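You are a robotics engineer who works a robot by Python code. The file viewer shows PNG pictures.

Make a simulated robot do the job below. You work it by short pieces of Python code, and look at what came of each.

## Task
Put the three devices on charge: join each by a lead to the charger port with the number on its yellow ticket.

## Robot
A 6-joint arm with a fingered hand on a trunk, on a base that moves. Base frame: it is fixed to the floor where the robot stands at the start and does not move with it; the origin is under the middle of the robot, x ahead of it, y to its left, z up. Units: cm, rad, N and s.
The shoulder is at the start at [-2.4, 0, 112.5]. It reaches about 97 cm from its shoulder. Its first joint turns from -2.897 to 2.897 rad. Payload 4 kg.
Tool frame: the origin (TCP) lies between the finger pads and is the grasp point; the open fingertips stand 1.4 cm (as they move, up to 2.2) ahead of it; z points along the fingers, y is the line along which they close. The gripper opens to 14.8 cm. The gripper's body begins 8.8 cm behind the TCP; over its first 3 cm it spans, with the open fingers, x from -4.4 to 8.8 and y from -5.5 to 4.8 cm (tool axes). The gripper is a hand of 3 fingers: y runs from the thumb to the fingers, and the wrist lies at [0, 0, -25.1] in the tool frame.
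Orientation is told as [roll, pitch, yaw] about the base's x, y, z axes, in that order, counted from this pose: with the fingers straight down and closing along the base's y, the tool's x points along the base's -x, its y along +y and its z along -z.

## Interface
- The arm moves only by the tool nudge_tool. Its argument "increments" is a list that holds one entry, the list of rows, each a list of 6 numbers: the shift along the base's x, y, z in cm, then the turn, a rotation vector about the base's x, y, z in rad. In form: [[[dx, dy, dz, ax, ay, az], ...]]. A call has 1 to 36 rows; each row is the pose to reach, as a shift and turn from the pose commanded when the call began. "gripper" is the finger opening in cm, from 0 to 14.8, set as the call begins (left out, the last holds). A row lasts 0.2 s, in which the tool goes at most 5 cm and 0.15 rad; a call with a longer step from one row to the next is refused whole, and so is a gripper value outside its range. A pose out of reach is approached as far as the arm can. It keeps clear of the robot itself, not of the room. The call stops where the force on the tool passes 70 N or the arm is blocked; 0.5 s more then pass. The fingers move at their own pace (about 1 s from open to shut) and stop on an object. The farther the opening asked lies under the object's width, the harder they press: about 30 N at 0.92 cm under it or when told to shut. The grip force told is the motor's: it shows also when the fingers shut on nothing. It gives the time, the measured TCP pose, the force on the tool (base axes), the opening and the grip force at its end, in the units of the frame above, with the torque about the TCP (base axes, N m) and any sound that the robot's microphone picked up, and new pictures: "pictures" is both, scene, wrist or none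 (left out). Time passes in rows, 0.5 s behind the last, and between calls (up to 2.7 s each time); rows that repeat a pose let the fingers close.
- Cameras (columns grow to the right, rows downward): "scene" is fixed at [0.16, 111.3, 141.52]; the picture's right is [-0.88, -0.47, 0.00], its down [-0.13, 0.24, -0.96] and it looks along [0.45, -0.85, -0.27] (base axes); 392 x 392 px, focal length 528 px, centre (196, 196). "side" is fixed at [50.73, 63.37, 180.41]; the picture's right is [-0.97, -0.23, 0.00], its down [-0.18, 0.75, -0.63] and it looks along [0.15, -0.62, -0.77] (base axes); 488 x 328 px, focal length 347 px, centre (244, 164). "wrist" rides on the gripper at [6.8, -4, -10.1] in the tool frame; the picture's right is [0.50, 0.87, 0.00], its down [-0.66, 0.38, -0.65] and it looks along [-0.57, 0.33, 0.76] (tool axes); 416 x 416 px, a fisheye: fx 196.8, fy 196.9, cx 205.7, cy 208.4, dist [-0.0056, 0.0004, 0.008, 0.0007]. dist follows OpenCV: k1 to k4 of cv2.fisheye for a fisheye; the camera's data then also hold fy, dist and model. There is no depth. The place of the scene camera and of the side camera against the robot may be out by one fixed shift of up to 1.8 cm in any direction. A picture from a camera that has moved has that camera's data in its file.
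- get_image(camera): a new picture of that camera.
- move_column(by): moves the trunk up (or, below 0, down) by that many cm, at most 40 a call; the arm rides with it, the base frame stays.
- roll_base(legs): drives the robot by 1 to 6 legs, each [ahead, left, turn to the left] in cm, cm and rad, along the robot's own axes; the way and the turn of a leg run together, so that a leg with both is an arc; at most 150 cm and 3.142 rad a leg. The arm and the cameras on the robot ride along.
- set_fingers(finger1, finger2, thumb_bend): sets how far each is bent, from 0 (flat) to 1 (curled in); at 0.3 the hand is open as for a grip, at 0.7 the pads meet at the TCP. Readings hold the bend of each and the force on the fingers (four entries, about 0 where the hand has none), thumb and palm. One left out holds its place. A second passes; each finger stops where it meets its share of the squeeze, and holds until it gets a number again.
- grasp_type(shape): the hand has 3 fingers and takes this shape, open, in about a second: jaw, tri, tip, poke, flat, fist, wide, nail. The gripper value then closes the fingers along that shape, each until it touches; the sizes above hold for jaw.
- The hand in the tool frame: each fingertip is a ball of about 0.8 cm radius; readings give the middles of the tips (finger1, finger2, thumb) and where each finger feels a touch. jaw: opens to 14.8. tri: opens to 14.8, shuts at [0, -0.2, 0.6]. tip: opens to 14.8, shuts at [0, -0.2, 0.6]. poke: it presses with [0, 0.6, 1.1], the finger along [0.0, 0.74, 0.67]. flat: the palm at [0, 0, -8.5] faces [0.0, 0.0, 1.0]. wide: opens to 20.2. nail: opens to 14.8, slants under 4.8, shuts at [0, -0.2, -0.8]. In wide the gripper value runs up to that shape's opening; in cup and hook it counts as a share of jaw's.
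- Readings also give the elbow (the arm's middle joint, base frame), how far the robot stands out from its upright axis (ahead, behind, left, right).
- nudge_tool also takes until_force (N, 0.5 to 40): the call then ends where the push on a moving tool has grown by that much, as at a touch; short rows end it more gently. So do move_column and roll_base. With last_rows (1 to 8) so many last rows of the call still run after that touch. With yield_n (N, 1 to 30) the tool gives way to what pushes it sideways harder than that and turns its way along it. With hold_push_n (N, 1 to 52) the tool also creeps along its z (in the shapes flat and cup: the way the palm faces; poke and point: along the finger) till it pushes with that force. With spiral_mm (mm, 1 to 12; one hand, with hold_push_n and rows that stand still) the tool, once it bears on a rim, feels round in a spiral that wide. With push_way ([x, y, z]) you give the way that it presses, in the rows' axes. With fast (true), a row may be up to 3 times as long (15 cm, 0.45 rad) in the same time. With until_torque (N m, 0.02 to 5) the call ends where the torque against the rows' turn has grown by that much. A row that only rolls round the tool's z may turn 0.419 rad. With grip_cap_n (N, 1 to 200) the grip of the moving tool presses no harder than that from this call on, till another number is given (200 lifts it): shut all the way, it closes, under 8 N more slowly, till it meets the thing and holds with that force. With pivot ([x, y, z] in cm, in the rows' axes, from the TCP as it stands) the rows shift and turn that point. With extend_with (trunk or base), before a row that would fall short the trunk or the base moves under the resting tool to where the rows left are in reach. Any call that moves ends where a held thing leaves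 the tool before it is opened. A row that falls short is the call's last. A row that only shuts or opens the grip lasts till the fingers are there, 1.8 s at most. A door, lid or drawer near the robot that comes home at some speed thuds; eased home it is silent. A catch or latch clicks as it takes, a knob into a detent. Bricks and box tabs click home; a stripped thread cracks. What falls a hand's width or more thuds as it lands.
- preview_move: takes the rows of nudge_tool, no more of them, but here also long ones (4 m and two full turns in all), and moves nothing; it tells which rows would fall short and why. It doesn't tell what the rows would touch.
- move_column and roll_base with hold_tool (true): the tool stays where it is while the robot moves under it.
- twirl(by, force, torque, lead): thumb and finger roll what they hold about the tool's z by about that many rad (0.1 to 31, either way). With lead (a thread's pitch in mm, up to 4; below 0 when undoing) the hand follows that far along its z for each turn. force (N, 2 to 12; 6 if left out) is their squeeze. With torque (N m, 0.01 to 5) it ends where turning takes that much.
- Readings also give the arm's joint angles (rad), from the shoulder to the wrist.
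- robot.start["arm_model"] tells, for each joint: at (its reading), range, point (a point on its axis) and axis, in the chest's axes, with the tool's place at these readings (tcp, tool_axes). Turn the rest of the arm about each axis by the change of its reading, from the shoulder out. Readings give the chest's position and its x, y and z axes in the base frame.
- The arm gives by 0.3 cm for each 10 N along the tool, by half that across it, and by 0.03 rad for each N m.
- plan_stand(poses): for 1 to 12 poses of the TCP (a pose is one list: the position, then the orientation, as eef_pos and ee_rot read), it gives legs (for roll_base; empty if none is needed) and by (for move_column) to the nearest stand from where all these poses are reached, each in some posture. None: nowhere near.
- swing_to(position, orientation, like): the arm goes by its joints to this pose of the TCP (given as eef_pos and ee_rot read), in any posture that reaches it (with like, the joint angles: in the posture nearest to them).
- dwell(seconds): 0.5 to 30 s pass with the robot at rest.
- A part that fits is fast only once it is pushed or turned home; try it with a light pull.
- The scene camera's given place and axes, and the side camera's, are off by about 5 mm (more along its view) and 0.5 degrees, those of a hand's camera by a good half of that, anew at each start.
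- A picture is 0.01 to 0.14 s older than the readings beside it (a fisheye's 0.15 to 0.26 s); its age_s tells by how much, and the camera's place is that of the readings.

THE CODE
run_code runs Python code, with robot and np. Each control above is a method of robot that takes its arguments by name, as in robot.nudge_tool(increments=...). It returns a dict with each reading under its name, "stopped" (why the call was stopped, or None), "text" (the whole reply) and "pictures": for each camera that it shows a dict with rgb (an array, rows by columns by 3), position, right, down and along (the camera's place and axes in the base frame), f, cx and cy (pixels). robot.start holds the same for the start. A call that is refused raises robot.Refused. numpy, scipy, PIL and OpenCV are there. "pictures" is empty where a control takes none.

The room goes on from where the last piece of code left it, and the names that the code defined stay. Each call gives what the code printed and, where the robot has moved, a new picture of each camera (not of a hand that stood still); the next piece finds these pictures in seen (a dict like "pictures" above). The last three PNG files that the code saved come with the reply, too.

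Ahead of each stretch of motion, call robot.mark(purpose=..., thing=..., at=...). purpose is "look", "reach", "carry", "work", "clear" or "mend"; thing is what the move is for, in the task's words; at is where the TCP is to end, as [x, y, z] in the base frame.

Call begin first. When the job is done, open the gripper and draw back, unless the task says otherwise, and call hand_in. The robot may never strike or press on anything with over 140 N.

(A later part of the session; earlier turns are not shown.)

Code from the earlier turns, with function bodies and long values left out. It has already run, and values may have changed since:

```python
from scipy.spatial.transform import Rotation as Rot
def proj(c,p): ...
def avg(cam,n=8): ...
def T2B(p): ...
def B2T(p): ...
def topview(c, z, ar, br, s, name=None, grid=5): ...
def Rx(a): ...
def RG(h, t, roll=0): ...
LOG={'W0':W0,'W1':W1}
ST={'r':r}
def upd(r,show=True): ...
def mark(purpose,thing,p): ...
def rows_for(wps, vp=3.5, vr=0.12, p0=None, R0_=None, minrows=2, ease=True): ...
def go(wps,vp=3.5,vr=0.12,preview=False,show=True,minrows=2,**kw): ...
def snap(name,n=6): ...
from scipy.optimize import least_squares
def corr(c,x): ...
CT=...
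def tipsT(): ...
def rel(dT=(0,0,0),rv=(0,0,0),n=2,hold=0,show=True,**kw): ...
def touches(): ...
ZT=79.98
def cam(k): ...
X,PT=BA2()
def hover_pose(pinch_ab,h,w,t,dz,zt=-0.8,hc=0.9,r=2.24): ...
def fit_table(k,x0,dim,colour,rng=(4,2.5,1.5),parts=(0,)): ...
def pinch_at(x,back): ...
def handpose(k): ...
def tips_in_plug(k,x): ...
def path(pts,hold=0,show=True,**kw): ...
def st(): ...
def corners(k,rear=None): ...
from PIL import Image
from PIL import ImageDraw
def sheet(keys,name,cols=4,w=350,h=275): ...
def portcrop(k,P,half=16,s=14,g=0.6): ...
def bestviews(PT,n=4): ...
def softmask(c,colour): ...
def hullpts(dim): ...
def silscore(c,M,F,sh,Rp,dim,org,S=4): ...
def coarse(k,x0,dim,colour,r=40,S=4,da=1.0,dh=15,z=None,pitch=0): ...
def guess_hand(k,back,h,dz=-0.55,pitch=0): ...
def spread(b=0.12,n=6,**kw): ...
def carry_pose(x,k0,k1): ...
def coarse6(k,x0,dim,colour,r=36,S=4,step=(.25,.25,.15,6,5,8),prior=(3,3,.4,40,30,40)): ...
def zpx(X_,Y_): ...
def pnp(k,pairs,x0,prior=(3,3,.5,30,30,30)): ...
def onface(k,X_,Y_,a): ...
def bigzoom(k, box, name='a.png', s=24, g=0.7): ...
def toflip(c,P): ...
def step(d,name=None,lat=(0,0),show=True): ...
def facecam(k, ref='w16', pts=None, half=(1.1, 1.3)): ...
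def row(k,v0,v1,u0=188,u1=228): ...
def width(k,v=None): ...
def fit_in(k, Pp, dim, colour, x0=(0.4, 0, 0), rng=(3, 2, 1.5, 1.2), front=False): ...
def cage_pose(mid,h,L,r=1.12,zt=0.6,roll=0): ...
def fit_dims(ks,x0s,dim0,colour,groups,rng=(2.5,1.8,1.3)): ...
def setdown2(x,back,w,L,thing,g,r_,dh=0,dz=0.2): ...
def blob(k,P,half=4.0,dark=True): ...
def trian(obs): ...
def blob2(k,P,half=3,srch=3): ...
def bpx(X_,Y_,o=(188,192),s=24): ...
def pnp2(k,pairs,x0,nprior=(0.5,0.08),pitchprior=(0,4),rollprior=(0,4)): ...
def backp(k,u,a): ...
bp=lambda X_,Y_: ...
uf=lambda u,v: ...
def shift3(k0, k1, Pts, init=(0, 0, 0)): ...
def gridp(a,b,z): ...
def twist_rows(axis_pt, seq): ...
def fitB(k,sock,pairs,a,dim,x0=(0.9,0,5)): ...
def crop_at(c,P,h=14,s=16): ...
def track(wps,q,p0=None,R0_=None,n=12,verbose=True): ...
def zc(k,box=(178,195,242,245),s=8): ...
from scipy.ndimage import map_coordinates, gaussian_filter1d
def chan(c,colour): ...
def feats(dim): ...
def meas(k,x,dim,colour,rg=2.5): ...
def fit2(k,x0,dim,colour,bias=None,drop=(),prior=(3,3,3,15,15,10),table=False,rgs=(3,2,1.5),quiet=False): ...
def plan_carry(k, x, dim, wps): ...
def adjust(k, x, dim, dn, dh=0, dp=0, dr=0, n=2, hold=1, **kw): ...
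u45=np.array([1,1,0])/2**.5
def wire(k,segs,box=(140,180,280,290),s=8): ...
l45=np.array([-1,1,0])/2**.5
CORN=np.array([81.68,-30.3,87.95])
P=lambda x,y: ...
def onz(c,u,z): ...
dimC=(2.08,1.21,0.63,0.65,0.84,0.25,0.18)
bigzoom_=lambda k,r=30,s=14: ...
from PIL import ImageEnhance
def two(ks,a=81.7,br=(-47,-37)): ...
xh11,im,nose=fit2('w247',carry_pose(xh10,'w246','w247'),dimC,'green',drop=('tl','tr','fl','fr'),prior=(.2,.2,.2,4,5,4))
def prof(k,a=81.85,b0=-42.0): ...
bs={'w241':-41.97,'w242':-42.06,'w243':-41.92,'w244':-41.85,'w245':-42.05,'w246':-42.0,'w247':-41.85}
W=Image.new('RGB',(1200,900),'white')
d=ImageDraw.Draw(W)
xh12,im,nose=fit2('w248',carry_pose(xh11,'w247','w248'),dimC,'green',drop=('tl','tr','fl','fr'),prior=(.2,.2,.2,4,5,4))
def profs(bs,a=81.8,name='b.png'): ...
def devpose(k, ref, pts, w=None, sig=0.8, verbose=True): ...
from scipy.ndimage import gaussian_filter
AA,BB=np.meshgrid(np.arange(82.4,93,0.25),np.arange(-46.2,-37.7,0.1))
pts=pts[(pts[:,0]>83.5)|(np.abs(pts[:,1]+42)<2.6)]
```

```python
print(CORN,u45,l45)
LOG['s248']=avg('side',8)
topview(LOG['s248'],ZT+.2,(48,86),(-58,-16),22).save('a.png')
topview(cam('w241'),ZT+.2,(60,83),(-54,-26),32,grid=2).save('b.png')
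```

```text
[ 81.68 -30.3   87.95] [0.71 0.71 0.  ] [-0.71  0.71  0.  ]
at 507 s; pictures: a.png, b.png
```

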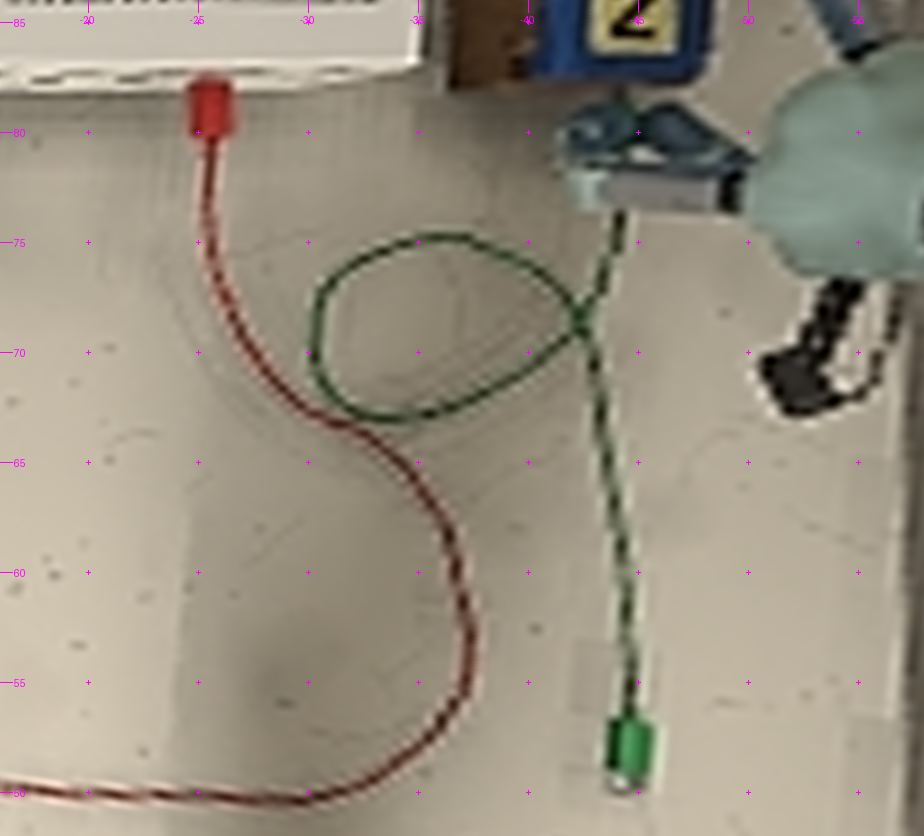

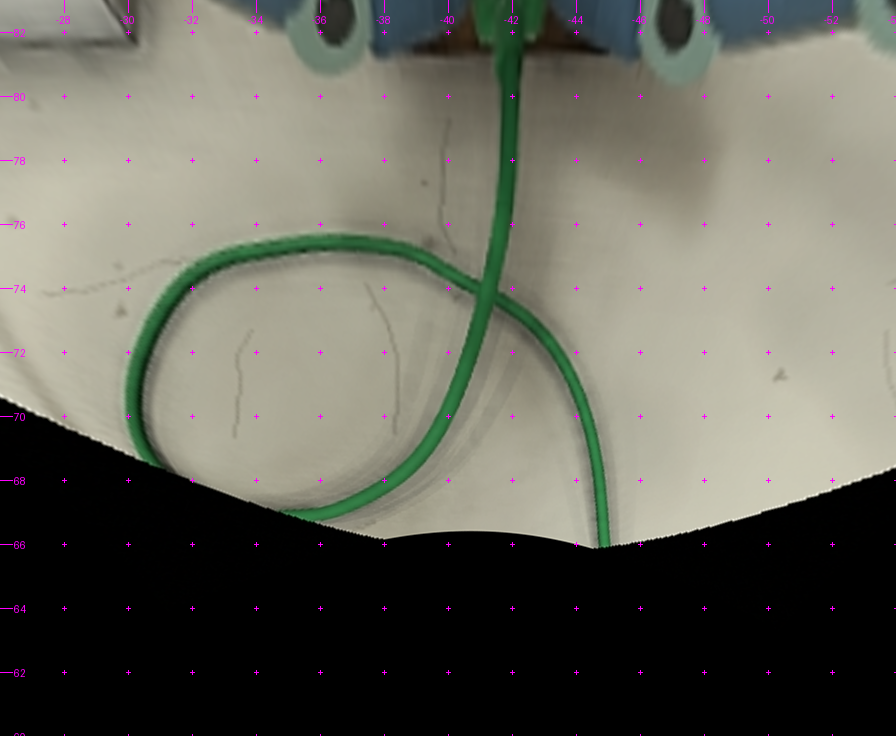

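```python
def mid_pose(mid,h,L,roll=0,k=None):
    t=np.array(ST['r']['fingertips']) if k is None else LOG[k]['tips'];m=(t[0]+t[2])/2;R=RG(h,L,roll);return T2B(mid)-R@m,R
wps=[mid_pose([77.5,-43,85.3],-9,23,5),mid_pose([75.6,-46,84.8],-27,26,2),mid_pose([74.8,-47.5,82.8],-35,27),mid_pose([74.8,-47.5,ZT+1.35],-35,27)]
out=track(wps,np.array(ST['r']['joint angles']))
for p,R in wps:print(B2T(p+R@np.array(ST['r']['fingertips'][1])))
mark('mend','green lead: small plug, set down to grip anew',wps[-1][0])
r=go(wps,vp=1.3,vr=0.07);print(tipsT(),touches());st()
snap('w249',6);bigzoom_('w249').save('b.png')
```

```text
[ 78.6 -43.2  84.9] [ 0.33  0.52  1.32  0.32  0.74 -1.38] err 0.00 min|q5| 0.74 max step 0.02
[ 76.5 -46.6  84.4] [ 0.32  0.46  1.45  0.04  0.57 -0.9 ] err 0.00 min|q5| 0.57 max step 0.05
[ 75.6 -48.2  82.5] [ 0.3   0.48  1.48 -0.16  0.53 -0.61] err 0.00 min|q5| 0.53 max step 0.03
[ 75.6 -48.2  81. ] [ 0.3   0.5   1.49 -0.17  0.5  -0.59] err 0.00 min|q5| 0.50 max step 0.00
[ 86.02 -44.72  87.78]
[ 83.1  -50.1   87.75]
[ 81.67 -52.49  85.9 ]
[ 81.67 -52.49  84.43]
t 510.0 stop None TCP_T [ 75.73 -48.26  81.06] rot [0.244, -0.407, -0.852] F_T [0.41 0.28 0.3 ] tq [-0.02, 0.0, -0.01]
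   bend [0.71, 0.31, 0.98] ff [7.6, 0.0, 0.0, 0.1, 7.6, 0.1] tips [[1.54, 0.65, -0.71], [-7.07, 4.04, 0.28], [0.0, -1.29, -0.91]] gf 8.0 q [0.3, 0.501, 0.0, 1.485, -0.178, 0.508, -0.585]
    {'touch': [[1.35, 0.01, 0.05], None, [0.51, -0.92, -0.06]], "joints allow a turn about the tool's z of": [3.491, -2.443]}
[[ 75.49 -46.47  81.23]
 [ 81.76 -52.51  84.51]
 [ 74.28 -48.6   81.58]] [[75.29, -47.12, 80.48], None, [74.73, -48.23, 80.71]]
   dist 2.48 r [1.67 8.14 1.29] n0 [-0.19 -0.64  0.76] n2 [0.51 0.37 0.85]
at 510 s; pictures: scene, wrist, side, b.png
```

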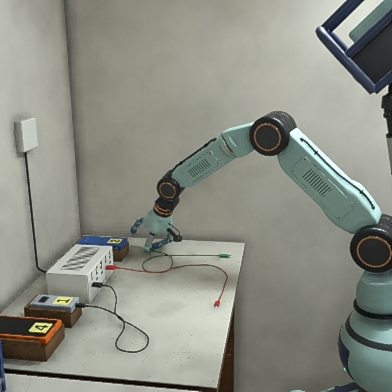

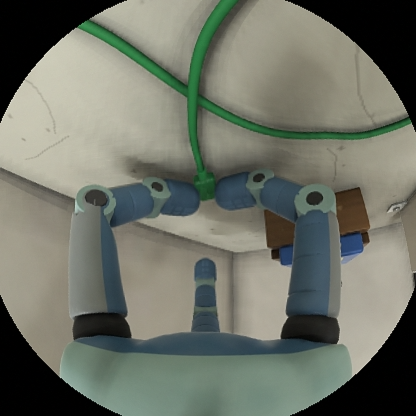

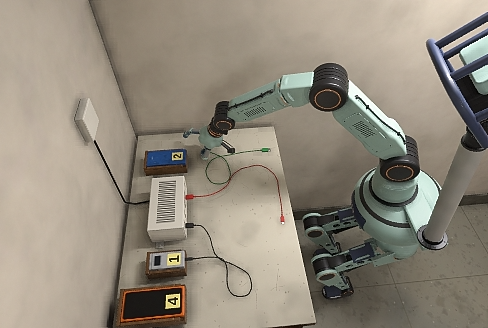

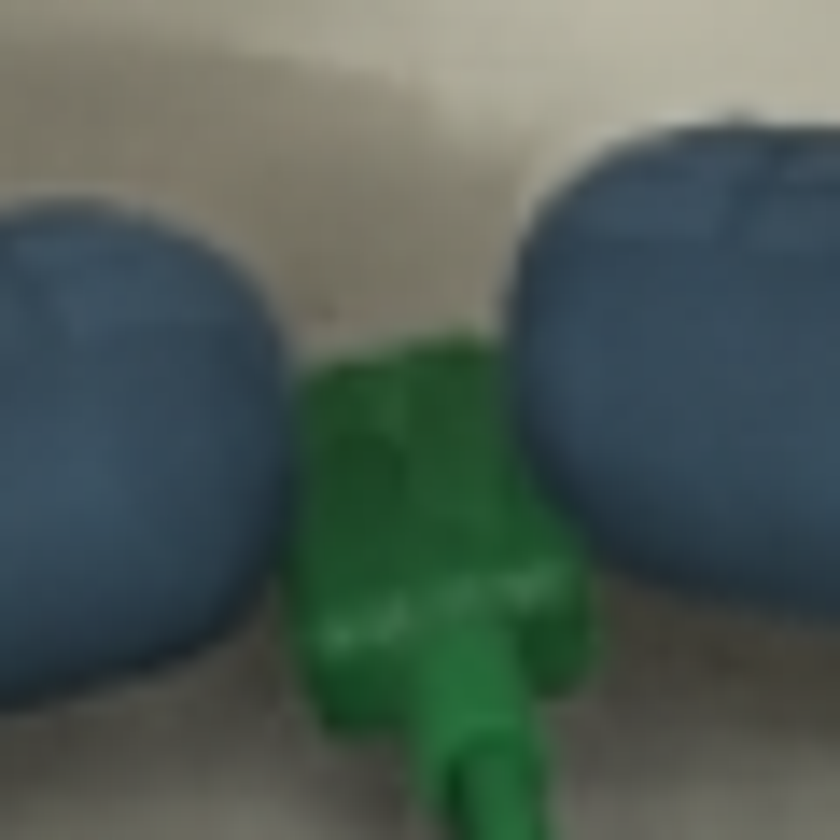

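```python
r=rel((0,0,-0.1),n=2,hold=4,gripper=2.55,grip_cap_n=30);print(tipsT(),touches());st()
snap('w250',8);c=cam('w250')
xg=coarse('w250',[75.7,-48.2,-33],dimC,'green',da=0.8)
xg,im=fit_table('w250',xg,dimC,'green');im.save('a.png')
print(tips_in_plug('w250',[xg[0],xg[1],ZT+.315,xg[2],0,0]))
bigzoom_('w250').save('b.png')
```

```text
t 511.7 stop None TCP_T [ 75.61 -48.21  81.16] rot [0.244, -0.408, -0.851] F_T [0.64 0.94 4.4 ] tq [-0.07, 0.15, -0.03]
   bend [0.72, 0.67, 0.43] ff [0.0, 0.0, 0.1, 0.1, 4.3, 0.0] tips [[1.27, 0.61, -0.84], [-2.02, 1.08, -0.84], [0.0, -3.39, -0.47]] gf 20.7 q [0.298, 0.501, 0.0, 1.482, -0.183, 0.513, -0.581]
    {'mean force': [0.61, 1.02, 4.24], 'touch': [None, None, [0.49, -3.78, 0.14]], "joints allow a turn about the tool's z of": [3.491, -2.443]}
[[ 75.38 -46.63  81.54]
 [ 76.93 -49.21  82.95]
 [ 72.51 -49.63  80.83]] [None, None, [72.23, -49.55, 80.0]]
   dist 4.21 r [1.41 2.29 3.39] n2 [ 0.49 -0.39  0.61]
coarse [ 75.17 -48.19 -33.3 ] 213.3633575439453
w250 shoulder,heading [ 75.37 -48.24 -30.5 ] rms 0.99 61
[[-0.82  1.52  1.1 ]
 [ 1.83  0.08  2.5 ]
 [-1.78 -2.53  0.4 ]]
at 512 s; pictures: scene, wrist, side, a.png, b.png
```

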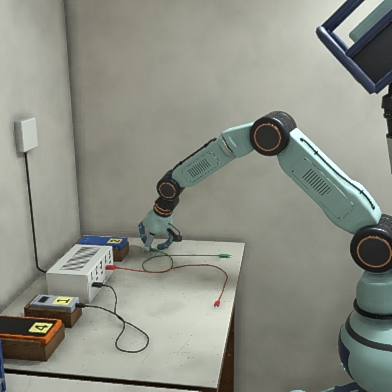

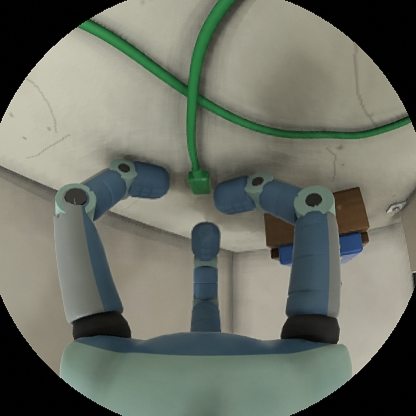

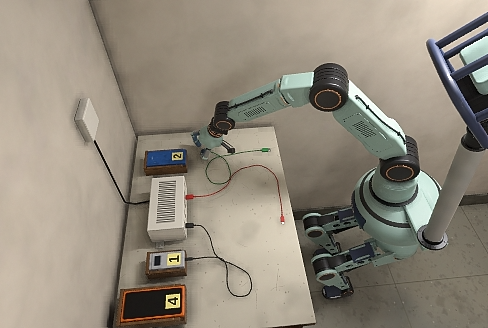

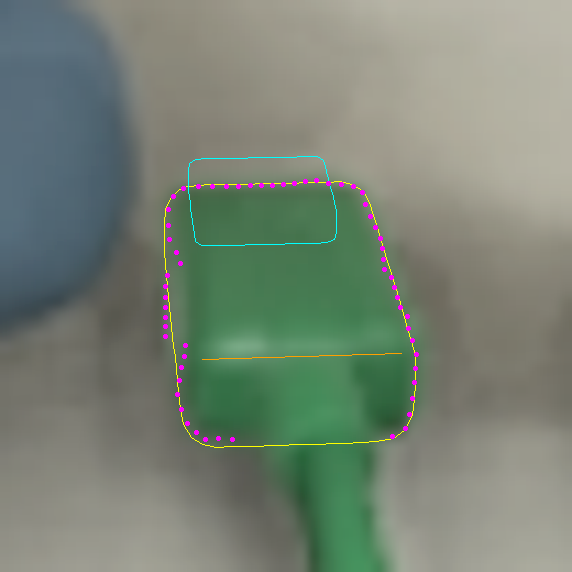

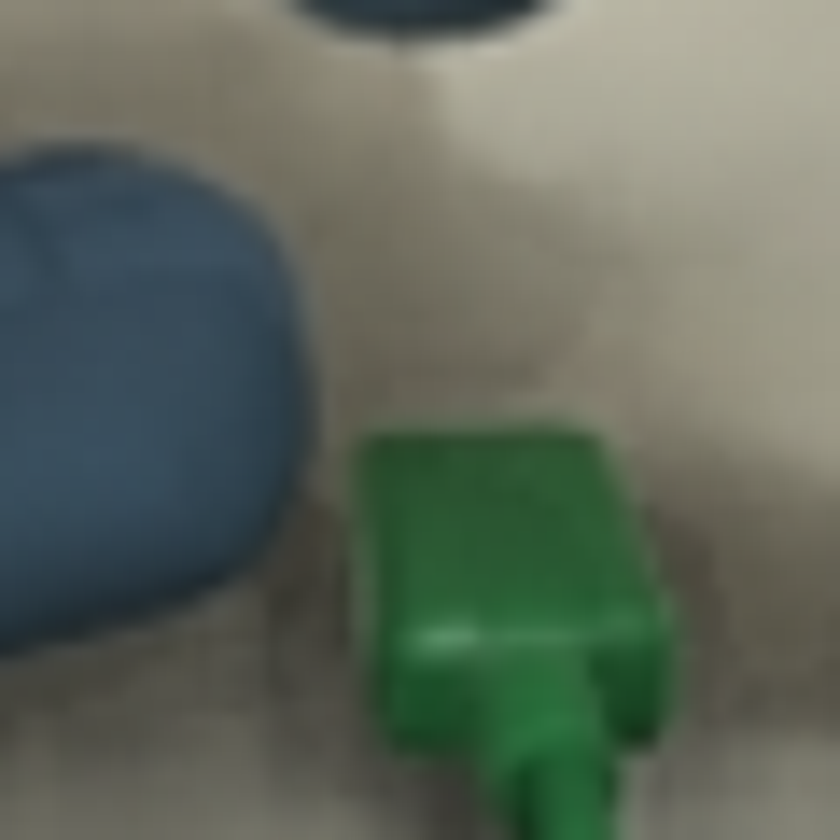

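```python
ph,Rh=hover_pose(pinch_at(xg,1.3),xg[2],1.21,27,1.0,r=2.05)
p0,R0h=handpose('w250');mark('reach','green lead: small plug',ph)
rows=rows_for([(p0*.6+ph*.4+[0,0,0.4],R0h),(ph,Rh)],0.5,0.03,p0=p0,R0_=R0h);r=upd(robot.nudge_tool(increments=[rows]));print(tipsT());st()
snap('w251',8)
xg2,im=fit_table('w251',xg,dimC,'green');im.save('a.png')
print(tips_in_plug('w251',[xg2[0],xg2[1],ZT+.315,xg2[2],0,0]))
```

```text
t 513.5 stop None TCP_T [ 75.13 -48.38  81.44] rot [0.253, -0.404, -0.779] F_T [-1.13  0.39 -0.1 ] tq [-0.01, 0.03, 0.02]
   bend [0.69, 0.68, 0.56] ff [0.1, 0.0, 0.0, 0.1, 0.0, 0.0] tips [[1.79, 1.0, -0.82], [-1.78, 1.08, -0.78], [-0.01, -2.14, -0.78]] gf 0.0 q [0.325, 0.478, 0.0, 1.517, -0.068, 0.478, -0.763]
    {"joints allow a turn about the tool's z of": [3.665, -2.269]}
[[ 74.91 -46.2   81.7 ]
 [ 76.44 -49.11  83.08]
 [ 73.07 -49.32  81.65]]
   dist 3.62 r [2.05 2.08 2.14]
w251 shoulder,heading [ 75.29 -48.38 -30.78] rms 0.96 61
[[-1.47  1.81  1.26]
 [ 1.34  0.08  2.64]
 [-1.46 -1.81  1.2 ]]
at 514 s; pictures: scene, wrist, side, a.png
```

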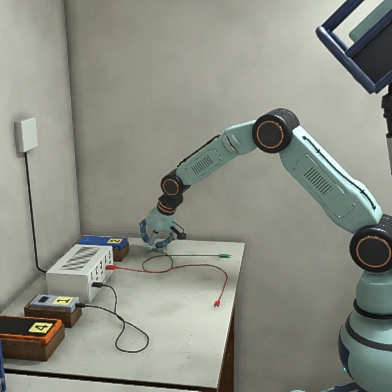

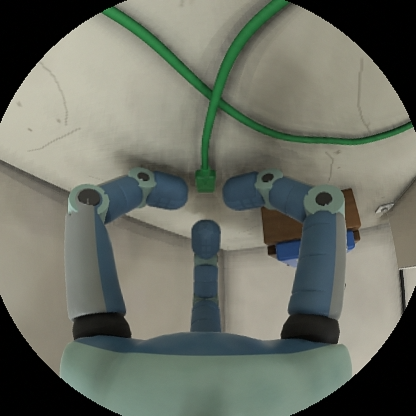

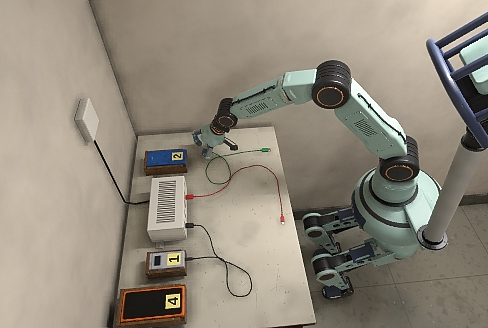

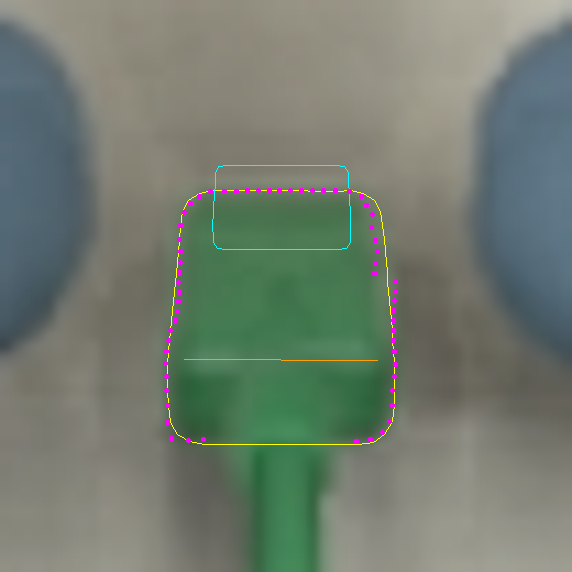

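```python
hd=np.radians(xg2[2]);back=-0.12*np.array([np.cos(hd),np.sin(hd)])
r=rel((back[0],back[1],-0.45),n=2,hold=1,hold_push_n=3,push_way=[0,0,-1]);print(tipsT(),touches())
if not r['stopped']:
    r=rel(n=8,gripper=0.7,grip_cap_n=5,hold_push_n=3,push_way=[0,0,-1]);print(tipsT(),touches());st()
    snap('w252',6);c=cam('w252')
    xg3,im=fit_table('w252',xg2,dimC,'green');im.save('a.png')
    print(tips_in_plug('w252',[xg3[0],xg3[1],ZT+.315,xg3[2],0,0]))
    bigzoom_('w252').save('b.png')
```

```text
t 514.4 stop None TCP_T [ 75.09 -48.16  80.73] rot [0.255, -0.402, -0.781] F_T [-0.54 -0.66 -0.6 ] tq [-0.01, 0.0, -0.04]
   bend [0.69, 0.68, 0.56] ff [0.1, 0.0, 0.1, 0.1, 0.0, 0.1] tips [[1.79, 1.0, -0.82], [-1.78, 1.08, -0.78], [-0.01, -2.14, -0.78]] gf 0.1 q [0.321, 0.485, 0.0, 1.527, -0.073, 0.461, -0.754]
    {"joints allow a turn about the tool's z of": [3.665, -2.269]}
[[ 74.87 -45.98  80.99]
 [ 76.4  -48.89  82.37]
 [ 73.03 -49.09  80.93]] []
t 517.4 stop None TCP_T [ 75.  -48.2  80.5] rot [0.255, -0.404, -0.783] F_T [-0.42 -1.23  2.2 ] tq [-0.01, 0.0, 0.04]
   bend [0.72, 0.75, 0.6] ff [6.3, 0.0, 0.1, 0.1, 6.3, 0.1] tips [[1.13, 0.85, -0.81], [-0.78, 0.41, -1.12], [0.04, -1.4, -0.85]] gf 5.1 q [0.321, 0.489, 0.0, 1.529, -0.075, 0.456, -0.752]
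    {'mean force': [0.21, -0.03, 2.94], 'touch': [[0.94, 0.2, -0.13], None, [0.51, -0.85, -0.07]], "joints allow a turn about the tool's z of": [3.665, -2.269]}
[[ 74.92 -46.64  80.97]
 [ 75.21 -48.37  81.9 ]
 [ 73.49 -48.69  80.92]] [[74.73, -47.29, 80.29], None, [74.06, -48.2, 80.16]]
   dist 2.50 r [1.41 0.88 1.4 ] n0 [-0.19 -0.65  0.68] n2 [0.47 0.55 0.78]
w252 shoulder,heading [ 75.69 -48.57 -31.58] rms 1.42 31
[[-1.7   1.18  0.74]
 [-0.55 -0.15  1.66]
 [-1.85 -1.31  0.68]]
at 517 s; pictures: scene, wrist, side, a.png, b.png
```

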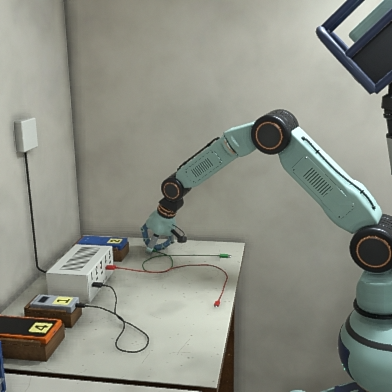

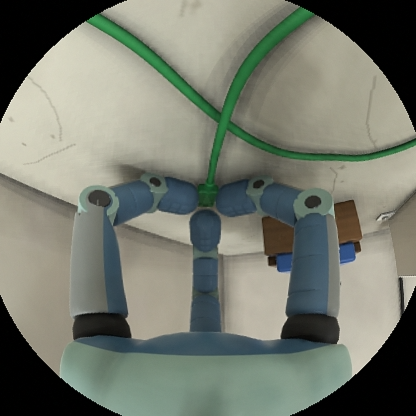

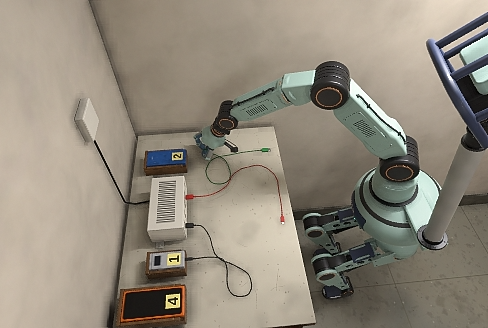

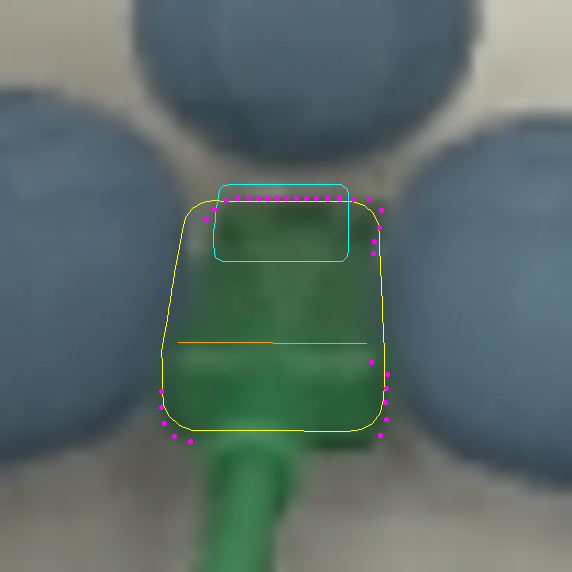

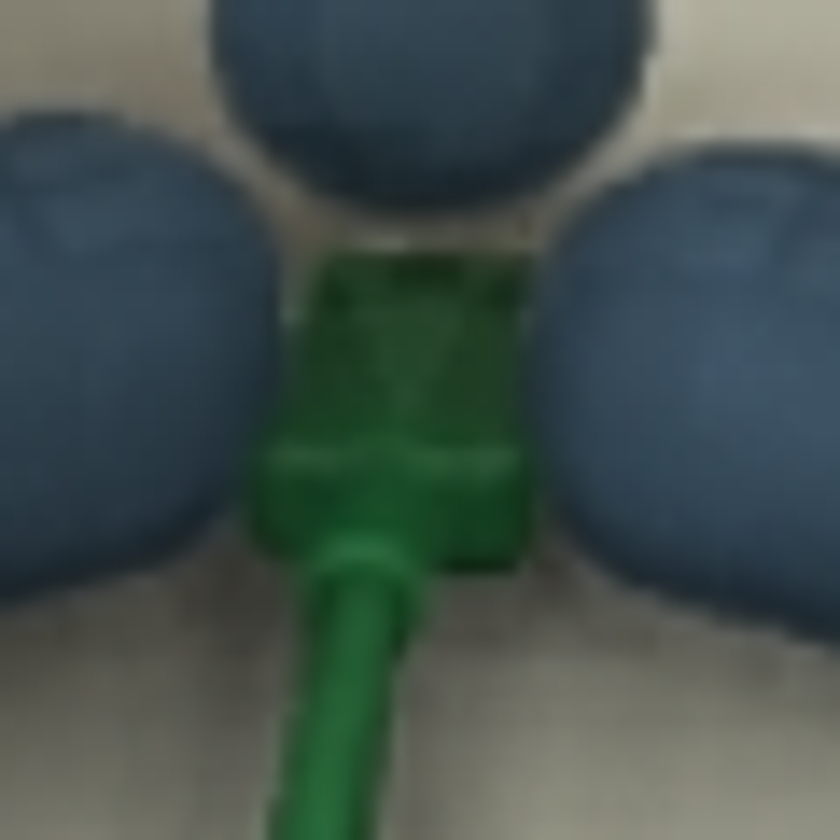

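```python
m0=(tipsT()[0]+tipsT()[2])/2
wps=[mid_pose(m0+[0,0,2.2],-31,27),mid_pose([74.8,-44,87],-10,27),mid_pose([78,-35.5,90.2],28,27),mid_pose([81.68,-30.3,89.7],45,27)]
out=track(wps,np.array(ST['r']['joint angles']))
mark('mend','green lead: small plug, seat it deeper in the pinch',wps[-1][0])
r=go(wps,vp=1.6,vr=0.08);print(tipsT(),touches());st()
snap('w253',8)
for k in ['w210','w211','w212','w213','w214','w215','w253']:
    p,R=handpose(k);t=B2T(p+LOG[k]['tips']@R.T);m=(t[0]+t[2])/2;print(k,m.round(2),'along',((m-CORN)@u45).round(2),'left',((m-CORN)@l45).round(2),'up',(m[2]-CORN[2]).round(2),np.linalg.norm(t[0]-t[2]).round(2))
W=Image.new('RGB',(1440,960))
for i,k in enumerate(['w210','w211','w212','w213','w214','w253']):W.paste(bigzoom_(k,40,6),(480*(i%3),480*(i//3)))
W.save('a.png')
```

```text
[ 75.  -48.2  82.7] [ 0.32  0.46  1.52 -0.08  0.5  -0.75] err 0.00 min|q5| 0.46 max step 0.00
[ 75.7 -44.2  86.6] [ 0.33  0.39  1.51  0.24  0.58 -1.36] err 0.00 min|q5| 0.50 max step 0.05
[ 78.9 -35.1  89.8] [ 0.28  0.45  1.3   0.49  0.88 -2.06] err 0.00 min|q5| 0.59 max step 0.07
[ 82.4 -29.7  89.3] [ 0.21  0.61  1.03  0.5   1.07 -2.23] err 0.00 min|q5| 0.90 max step 0.03
t 521.9 stop None TCP_T [ 82.4  -29.58  89.16] rot [0.251, -0.401, 0.538] F_T [-0.06  0.76 -0.5 ] tq [-0.01, 0.03, 0.0]
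   bend [0.72, 0.75, 0.6] ff [5.7, 0.0, 0.0, 0.1, 5.7, 0.1] tips [[1.17, 0.81, -0.85], [-0.78, 0.41, -1.12], [0.0, -1.5, -0.81]] gf 5.0 q [0.206, 0.611, 0.0, 1.019, 0.496, 1.077, -2.218]
    {'touch': [[1.02, 0.2, -0.07], None, [0.57, -0.94, -0.11]], "joints allow a turn about the tool's z of": [5.236, -0.698]}
[[ 80.83 -29.32  89.65]
 [ 82.62 -29.42  90.56]
 [ 82.58 -31.24  89.54]] [[81.4, -29.61, 88.87], None, [82.12, -30.6, 88.82]]
   dist 2.59 r [1.42 0.88 1.5 ] n0 [-0.15 -0.61  0.78] n2 [0.57 0.56 0.7 ]
w210 [ 72.84 -23.51  82.  ] along -1.45 left 11.05 up -5.95 2.92
w211 [ 81.75 -29.98  89.31] along 0.27 left 0.18 up 1.36 2.92
w212 [ 81.6  -30.33  88.54] along -0.08 left 0.03 up 0.59 2.73
w213 [ 81.73 -30.28  89.41] along 0.05 left -0.02 up 1.46 2.76
w214 [ 81.8  -30.11  89.52] along 0.22 left 0.05 up 1.57 2.57
w215 [ 81.8  -30.11  89.52] along 0.22 left 0.05 up 1.57 2.57
w253 [ 81.64 -30.23  89.54] along 0.02 left 0.08 up 1.59 2.59
at 522 s; pictures: scene, wrist, side, a.png
```

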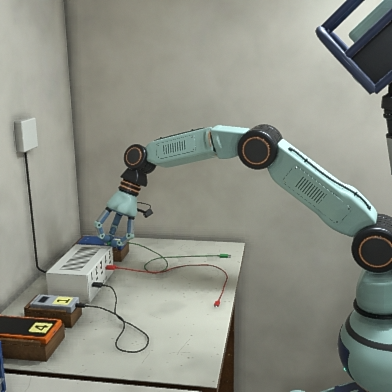

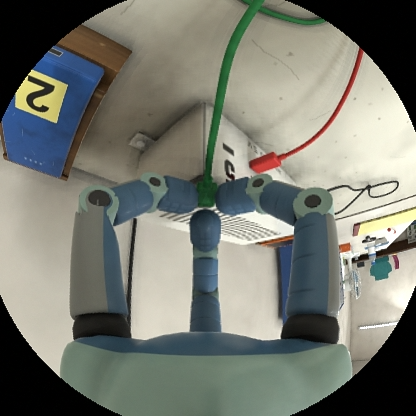

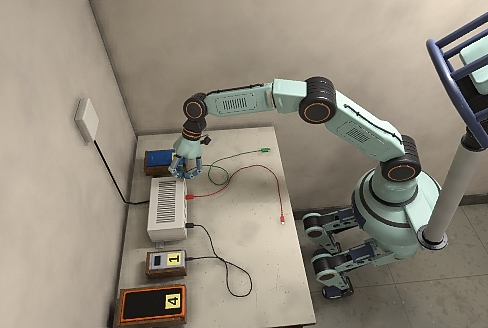

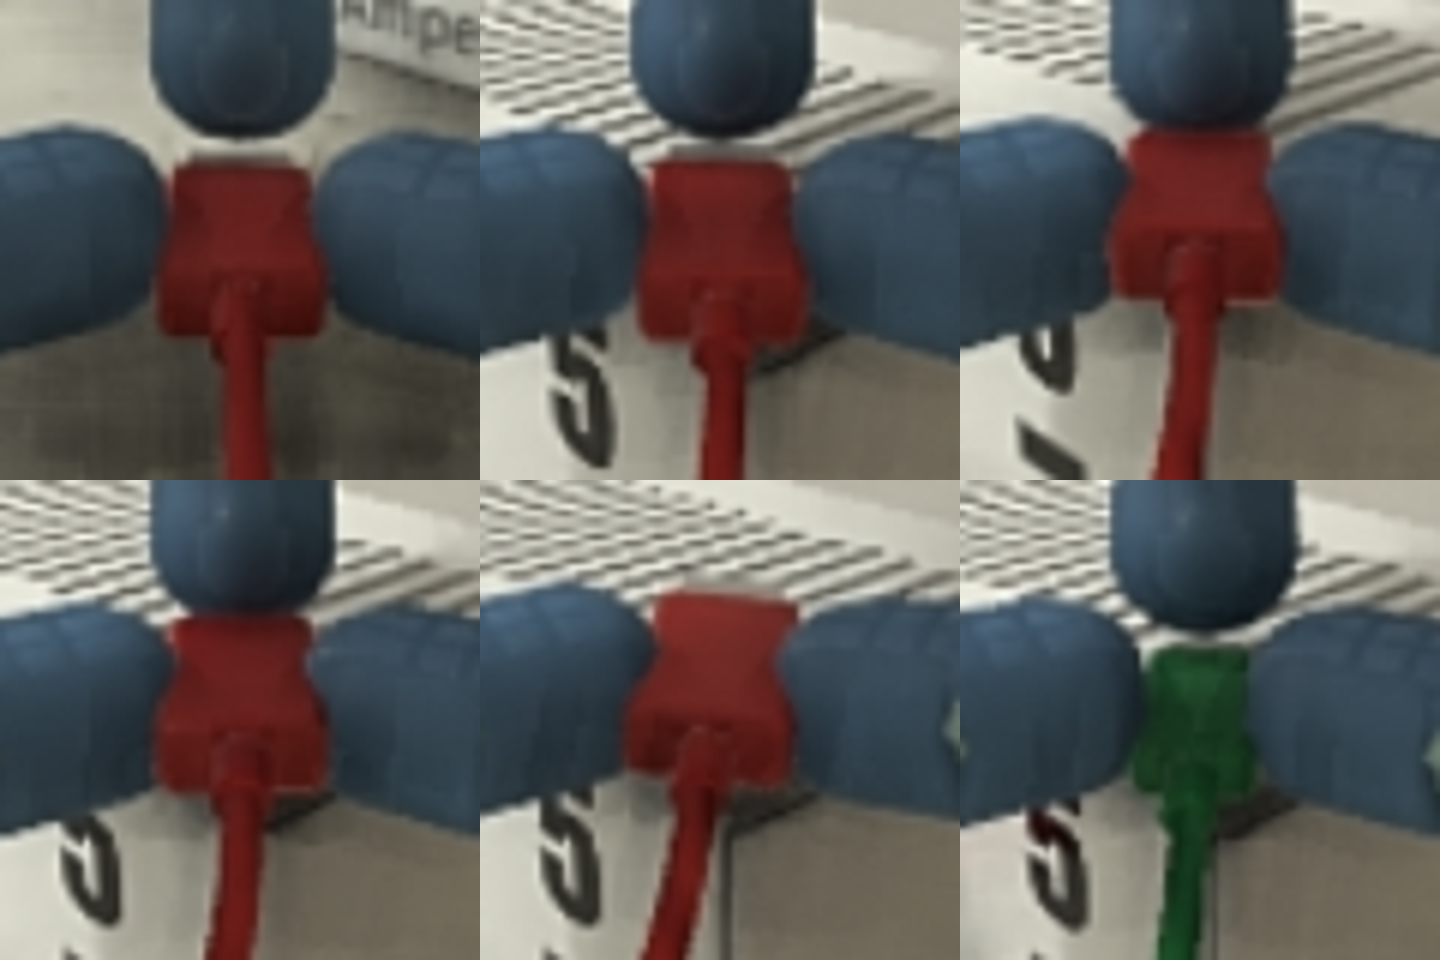

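```python
d=-0.05*u45-0.05*l45
r=path([[d[0],d[1],-0.3],[d[0],d[1],-0.55],[d[0],d[1],-0.7],[d[0],d[1],-0.85],[d[0],d[1],-1.0]],hold=1);print(tipsT(),touches());st()
snap('w254',6)
def cinfo(k):
    p,R=handpose(k);t=B2T(p+LOG[k]['tips']@R.T);m=(t[0]+t[2])/2;print(k,m.round(2),'along',((m-CORN)@u45).round(2),'left',((m-CORN)@l45).round(2),'up',(m[2]-CORN[2]).round(2),np.linalg.norm(t[0]-t[2]).round(2))
cinfo('w254')
def pair(ks,r=30,s=10,name='a.png'):
    W=Image.new('RGB',(2*r*s*len(ks),2*r*s))
    for i,k in enumerate(ks):W.paste(bigzoom_(k,r,s),(2*r*s*i,0))
    ImageEnhance.Brightness(W).enhance(1.3).save(name)
pair(['w253','w254'])
```

```text
t 523.2 stop None TCP_T [ 82.48 -29.93  88.27] rot [0.25, -0.402, 0.548] F_T [0.01 0.95 3.  ] tq [-0.02, 0.02, -0.02]
   bend [0.72, 0.75, 0.6] ff [6.9, 0.1, 0.0, 0.0, 6.5, 0.0] tips [[1.24, 1.0, -0.73], [-0.78, 0.41, -1.12], [-0.01, -1.37, -0.82]] gf 4.9 q [0.209, 0.621, 0.0, 1.026, 0.503, 1.066, -2.241]
    {'touch': [[0.78, 0.24, -0.15], None, [0.41, -0.91, -0.22]], "joints allow a turn about the tool's z of": [5.236, -0.698]}
[[ 80.83 -29.48  88.66]
 [ 82.7  -29.76  89.67]
 [ 82.64 -31.46  88.69]] [[81.66, -29.91, 88.15], None, [82.31, -30.92, 88.1]]
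   dist 2.68 r [1.59 0.88 1.37] n0 [-0.46 -0.76  0.58] n2 [0.42 0.46 0.6 ]
w254 [ 81.56 -30.39  88.81] along -0.15 left 0.02 up 0.86 2.68
at 523 s; pictures: scene, wrist, side, a.png
```

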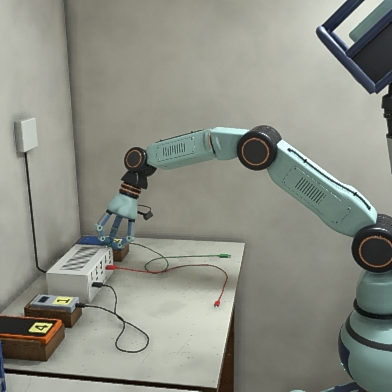

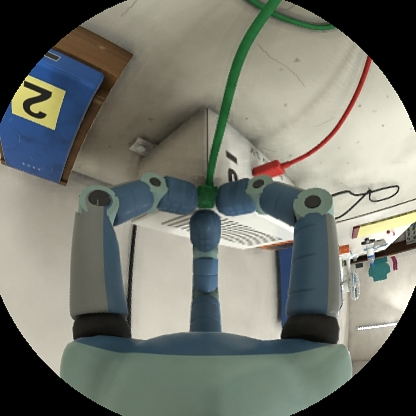

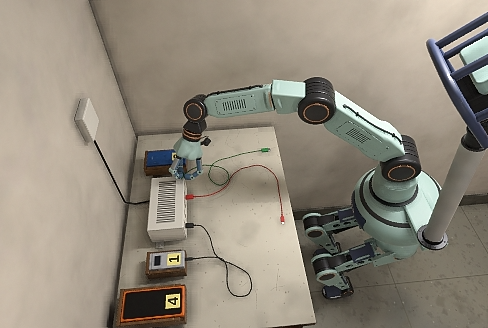

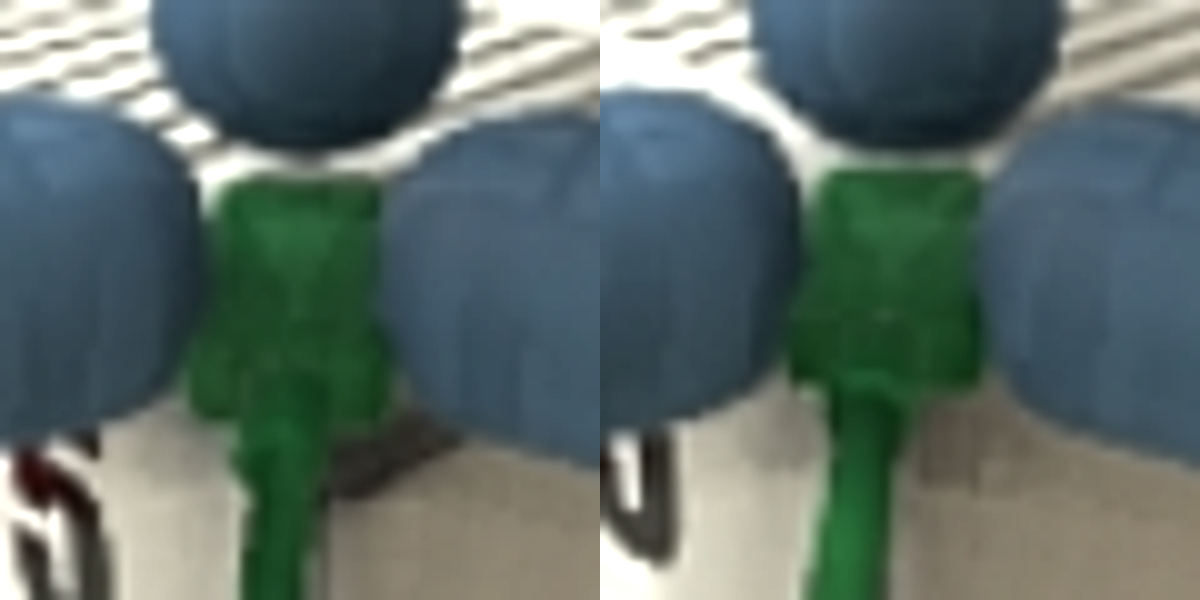

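```python
r=path([[0,0,-0.15],[0,0,-0.3],[0,0,-0.45]],hold=1);print(tipsT(),touches());st()
snap('w255',6);cinfo('w255');pair(['w254','w255'])
```

```text
t 524.1 stop None TCP_T [ 82.46 -29.77  88.07] rot [0.25, -0.404, 0.548] F_T [ 1.   -1.09  6.9 ] tq [-0.05, 0.03, 0.0]
   bend [0.73, 0.75, 0.6] ff [6.1, 3.1, 0.1, 0.0, 6.8, 0.1] tips [[1.08, 0.8, -0.87], [-0.84, 0.41, -1.19], [0.02, -1.45, -0.9]] gf 5.1 q [0.209, 0.621, 0.0, 1.033, 0.506, 1.058, -2.244]
    {'touch': [[0.82, 0.23, -0.83], [-0.3, 0.24, -0.53], [0.2, -0.93, -0.81]], "joints allow a turn about the tool's z of": [5.236, -0.698]}
[[ 80.97 -29.53  88.6 ]
 [ 82.71 -29.61  89.55]
 [ 82.59 -31.41  88.53]] [[81.39, -29.99, 88.54], [82.49, -29.66, 88.71], [82.3, -30.94, 88.5]]
   dist 2.49 r [1.34 0.93 1.45] n0 [-0.26 -0.57  0.04] n2 [0.18 0.52 0.09]
w255 [ 81.64 -30.55  88.56] along -0.21 left -0.15 up 0.61 2.49
at 524 s; pictures: scene, wrist, side, a.png
```

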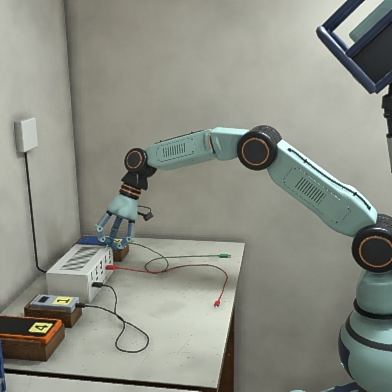

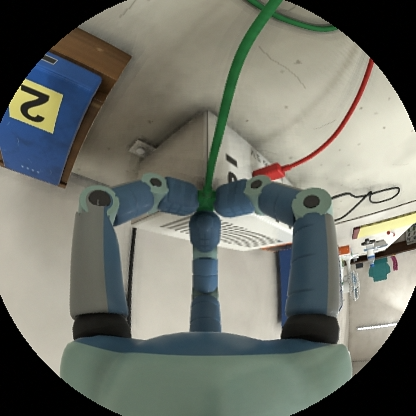

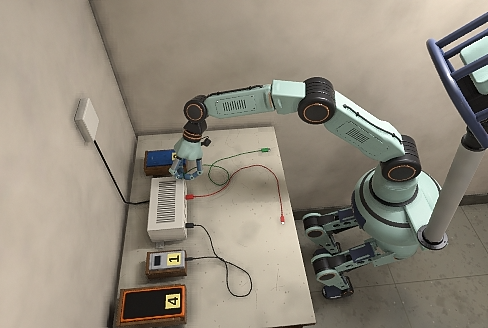

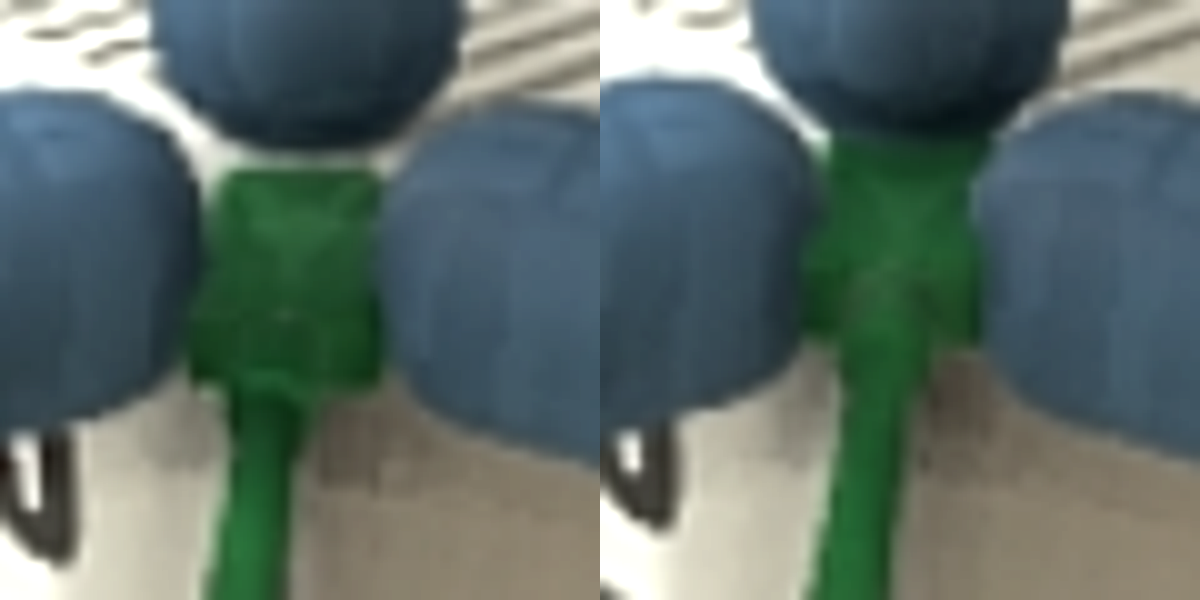

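```python
r=path([[0,0,-0.1],[0,0,-0.1],[0,0,0.2],[-0.15,-0.15,0.7],[-0.3,-0.3,1.2]],hold=0,grip_cap_n=12);print(tipsT(),touches());st()
snap('w256',6);cinfo('w256');pair(['w255','w256'])
```

```text
t 525.6 stop None TCP_T [ 82.13 -30.15  88.87] rot [0.252, -0.402, 0.546] F_T [ 0.79 -0.17  0.7 ] tq [0.04, -0.01, 0.01]
   bend [0.72, 0.77, 0.6] ff [11.9, 1.7, 0.0, 0.2, 11.2, 0.1] tips [[1.06, 0.73, -0.76], [-0.49, 0.36, -1.25], [0.0, -1.3, -0.75]] gf 8.2 q [0.215, 0.607, 0.0, 1.033, 0.504, 1.075, -2.241]
    {'touch': [[0.8, 0.17, -0.6], [-0.15, -0.34, -0.58], [0.26, -0.92, -0.67]], "joints allow a turn about the tool's z of": [5.236, -0.698]}
[[ 80.71 -29.92  89.3 ]
 [ 82.06 -30.12  90.26]
 [ 82.28 -31.59  89.24]] [[81.17, -30.34, 89.13], [82.18, -30.62, 89.37], [81.96, -31.27, 89.15]]
   dist 2.29 r [1.29 0.61 1.3 ] n0 [-0.26 -0.56  0.16] n2 [0.26 0.38 0.08]
w256 [ 81.48 -30.58  89.42] along -0.35 left -0.06 up 1.47 2.29
at 526 s; pictures: scene, wrist, side, a.png
```

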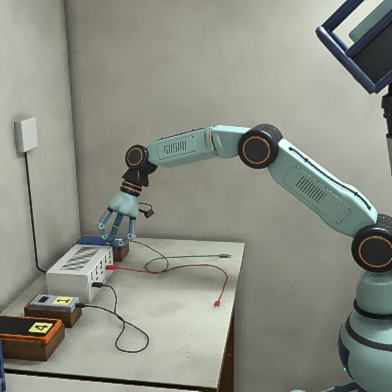

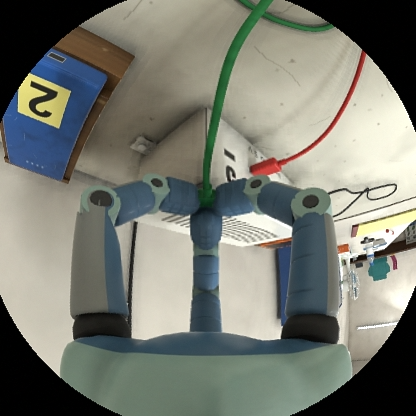

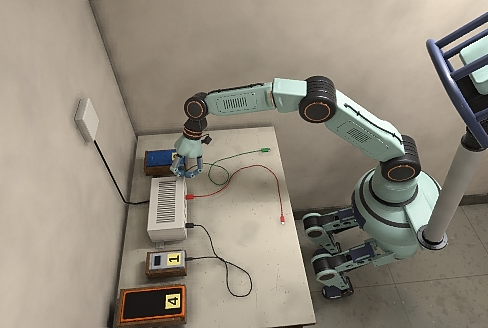

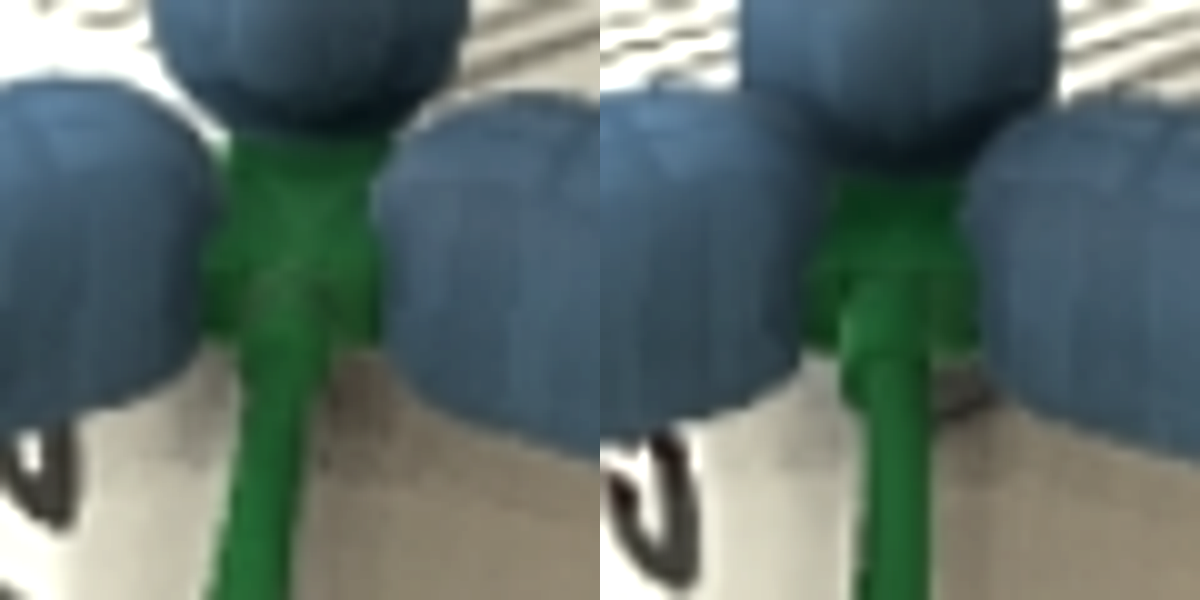

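```python
wps=[mid_pose([79.3,-33.7,89.5],35,27),mid_pose([76.5,-39,87.5],12,27),mid_pose([75.6,-42,85.0],0,27)]
mark('carry','green lead: small plug to device 2',wps[-1][0])
r=go(wps,vp=1.8,vr=0.09);print(tipsT(),touches());st()
snap('w257',6)
if not r['stopped']:
  for i in range(7):
    r=upd(robot.set_fingers(finger2=0.15),show=False);st()
    t=np.array(r['fingertips'])
    if np.hypot(*t[1,:2])>6.4 or r['stopped'] or r['finger forces'][0]<6:break
print(r['stopped'],r['finger forces'],tipsT(),touches())
snap('w258',8);pair(['w257','w258'])
```

```text
t 528.3 stop None TCP_T [ 76.49 -41.9   84.55] rot [0.249, -0.405, -0.245] F_T [0.13 0.06 0.2 ] tq [0.03, 0.03, 0.02]
   bend [0.72, 0.76, 0.6] ff [11.5, 1.6, 0.0, 0.1, 10.8, 0.1] tips [[1.14, 0.75, -0.85], [-0.65, 0.29, -1.21], [0.07, -1.36, -0.8]] gf 9.4 q [0.318, 0.426, 0.0, 1.508, 0.375, 0.571, -1.616]
    {'touch': [[0.95, 0.23, -0.62], [-0.12, 0.04, -0.47], [0.23, -0.92, -0.71]], "joints allow a turn about the tool's z of": [4.538, -1.396]}
[[ 75.56 -40.68  85.03]
 [ 76.57 -41.97  85.95]
 [ 75.47 -43.04  84.93]] [[75.58, -41.22, 84.78], [76.39, -41.93, 85.02], [75.58, -42.58, 84.88]]
   dist 2.37 r [1.36 0.71 1.36] n0 [-0.19 -0.52  0.23] n2 [0.16 0.44 0.09]
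   dist 2.30 r [1.4  2.7  1.26] n0 [-0.3  -0.56  0.16] n2 [0.29 0.31 0.04]
   dist 2.32 r [1.25 5.36 1.41] n0 [-0.18 -0.4   0.23] n2 [0.32 0.57 0.03]
   dist 2.24 r [1.25 7.22 1.31] n0 [-0.32 -0.37  0.21] n2 [ 0.36  0.38 -0.08]
None [12.5, 0.0, 0.0, 0.0, 11.7, 0.0] [[ 75.55 -40.78  85.11]
 [ 83.03 -41.86  87.63]
 [ 75.58 -43.01  84.9 ]] [[75.72, -41.26, 84.96], None, [75.43, -42.5, 84.92]]
at 532 s; pictures: scene, wrist, side, a.png
```

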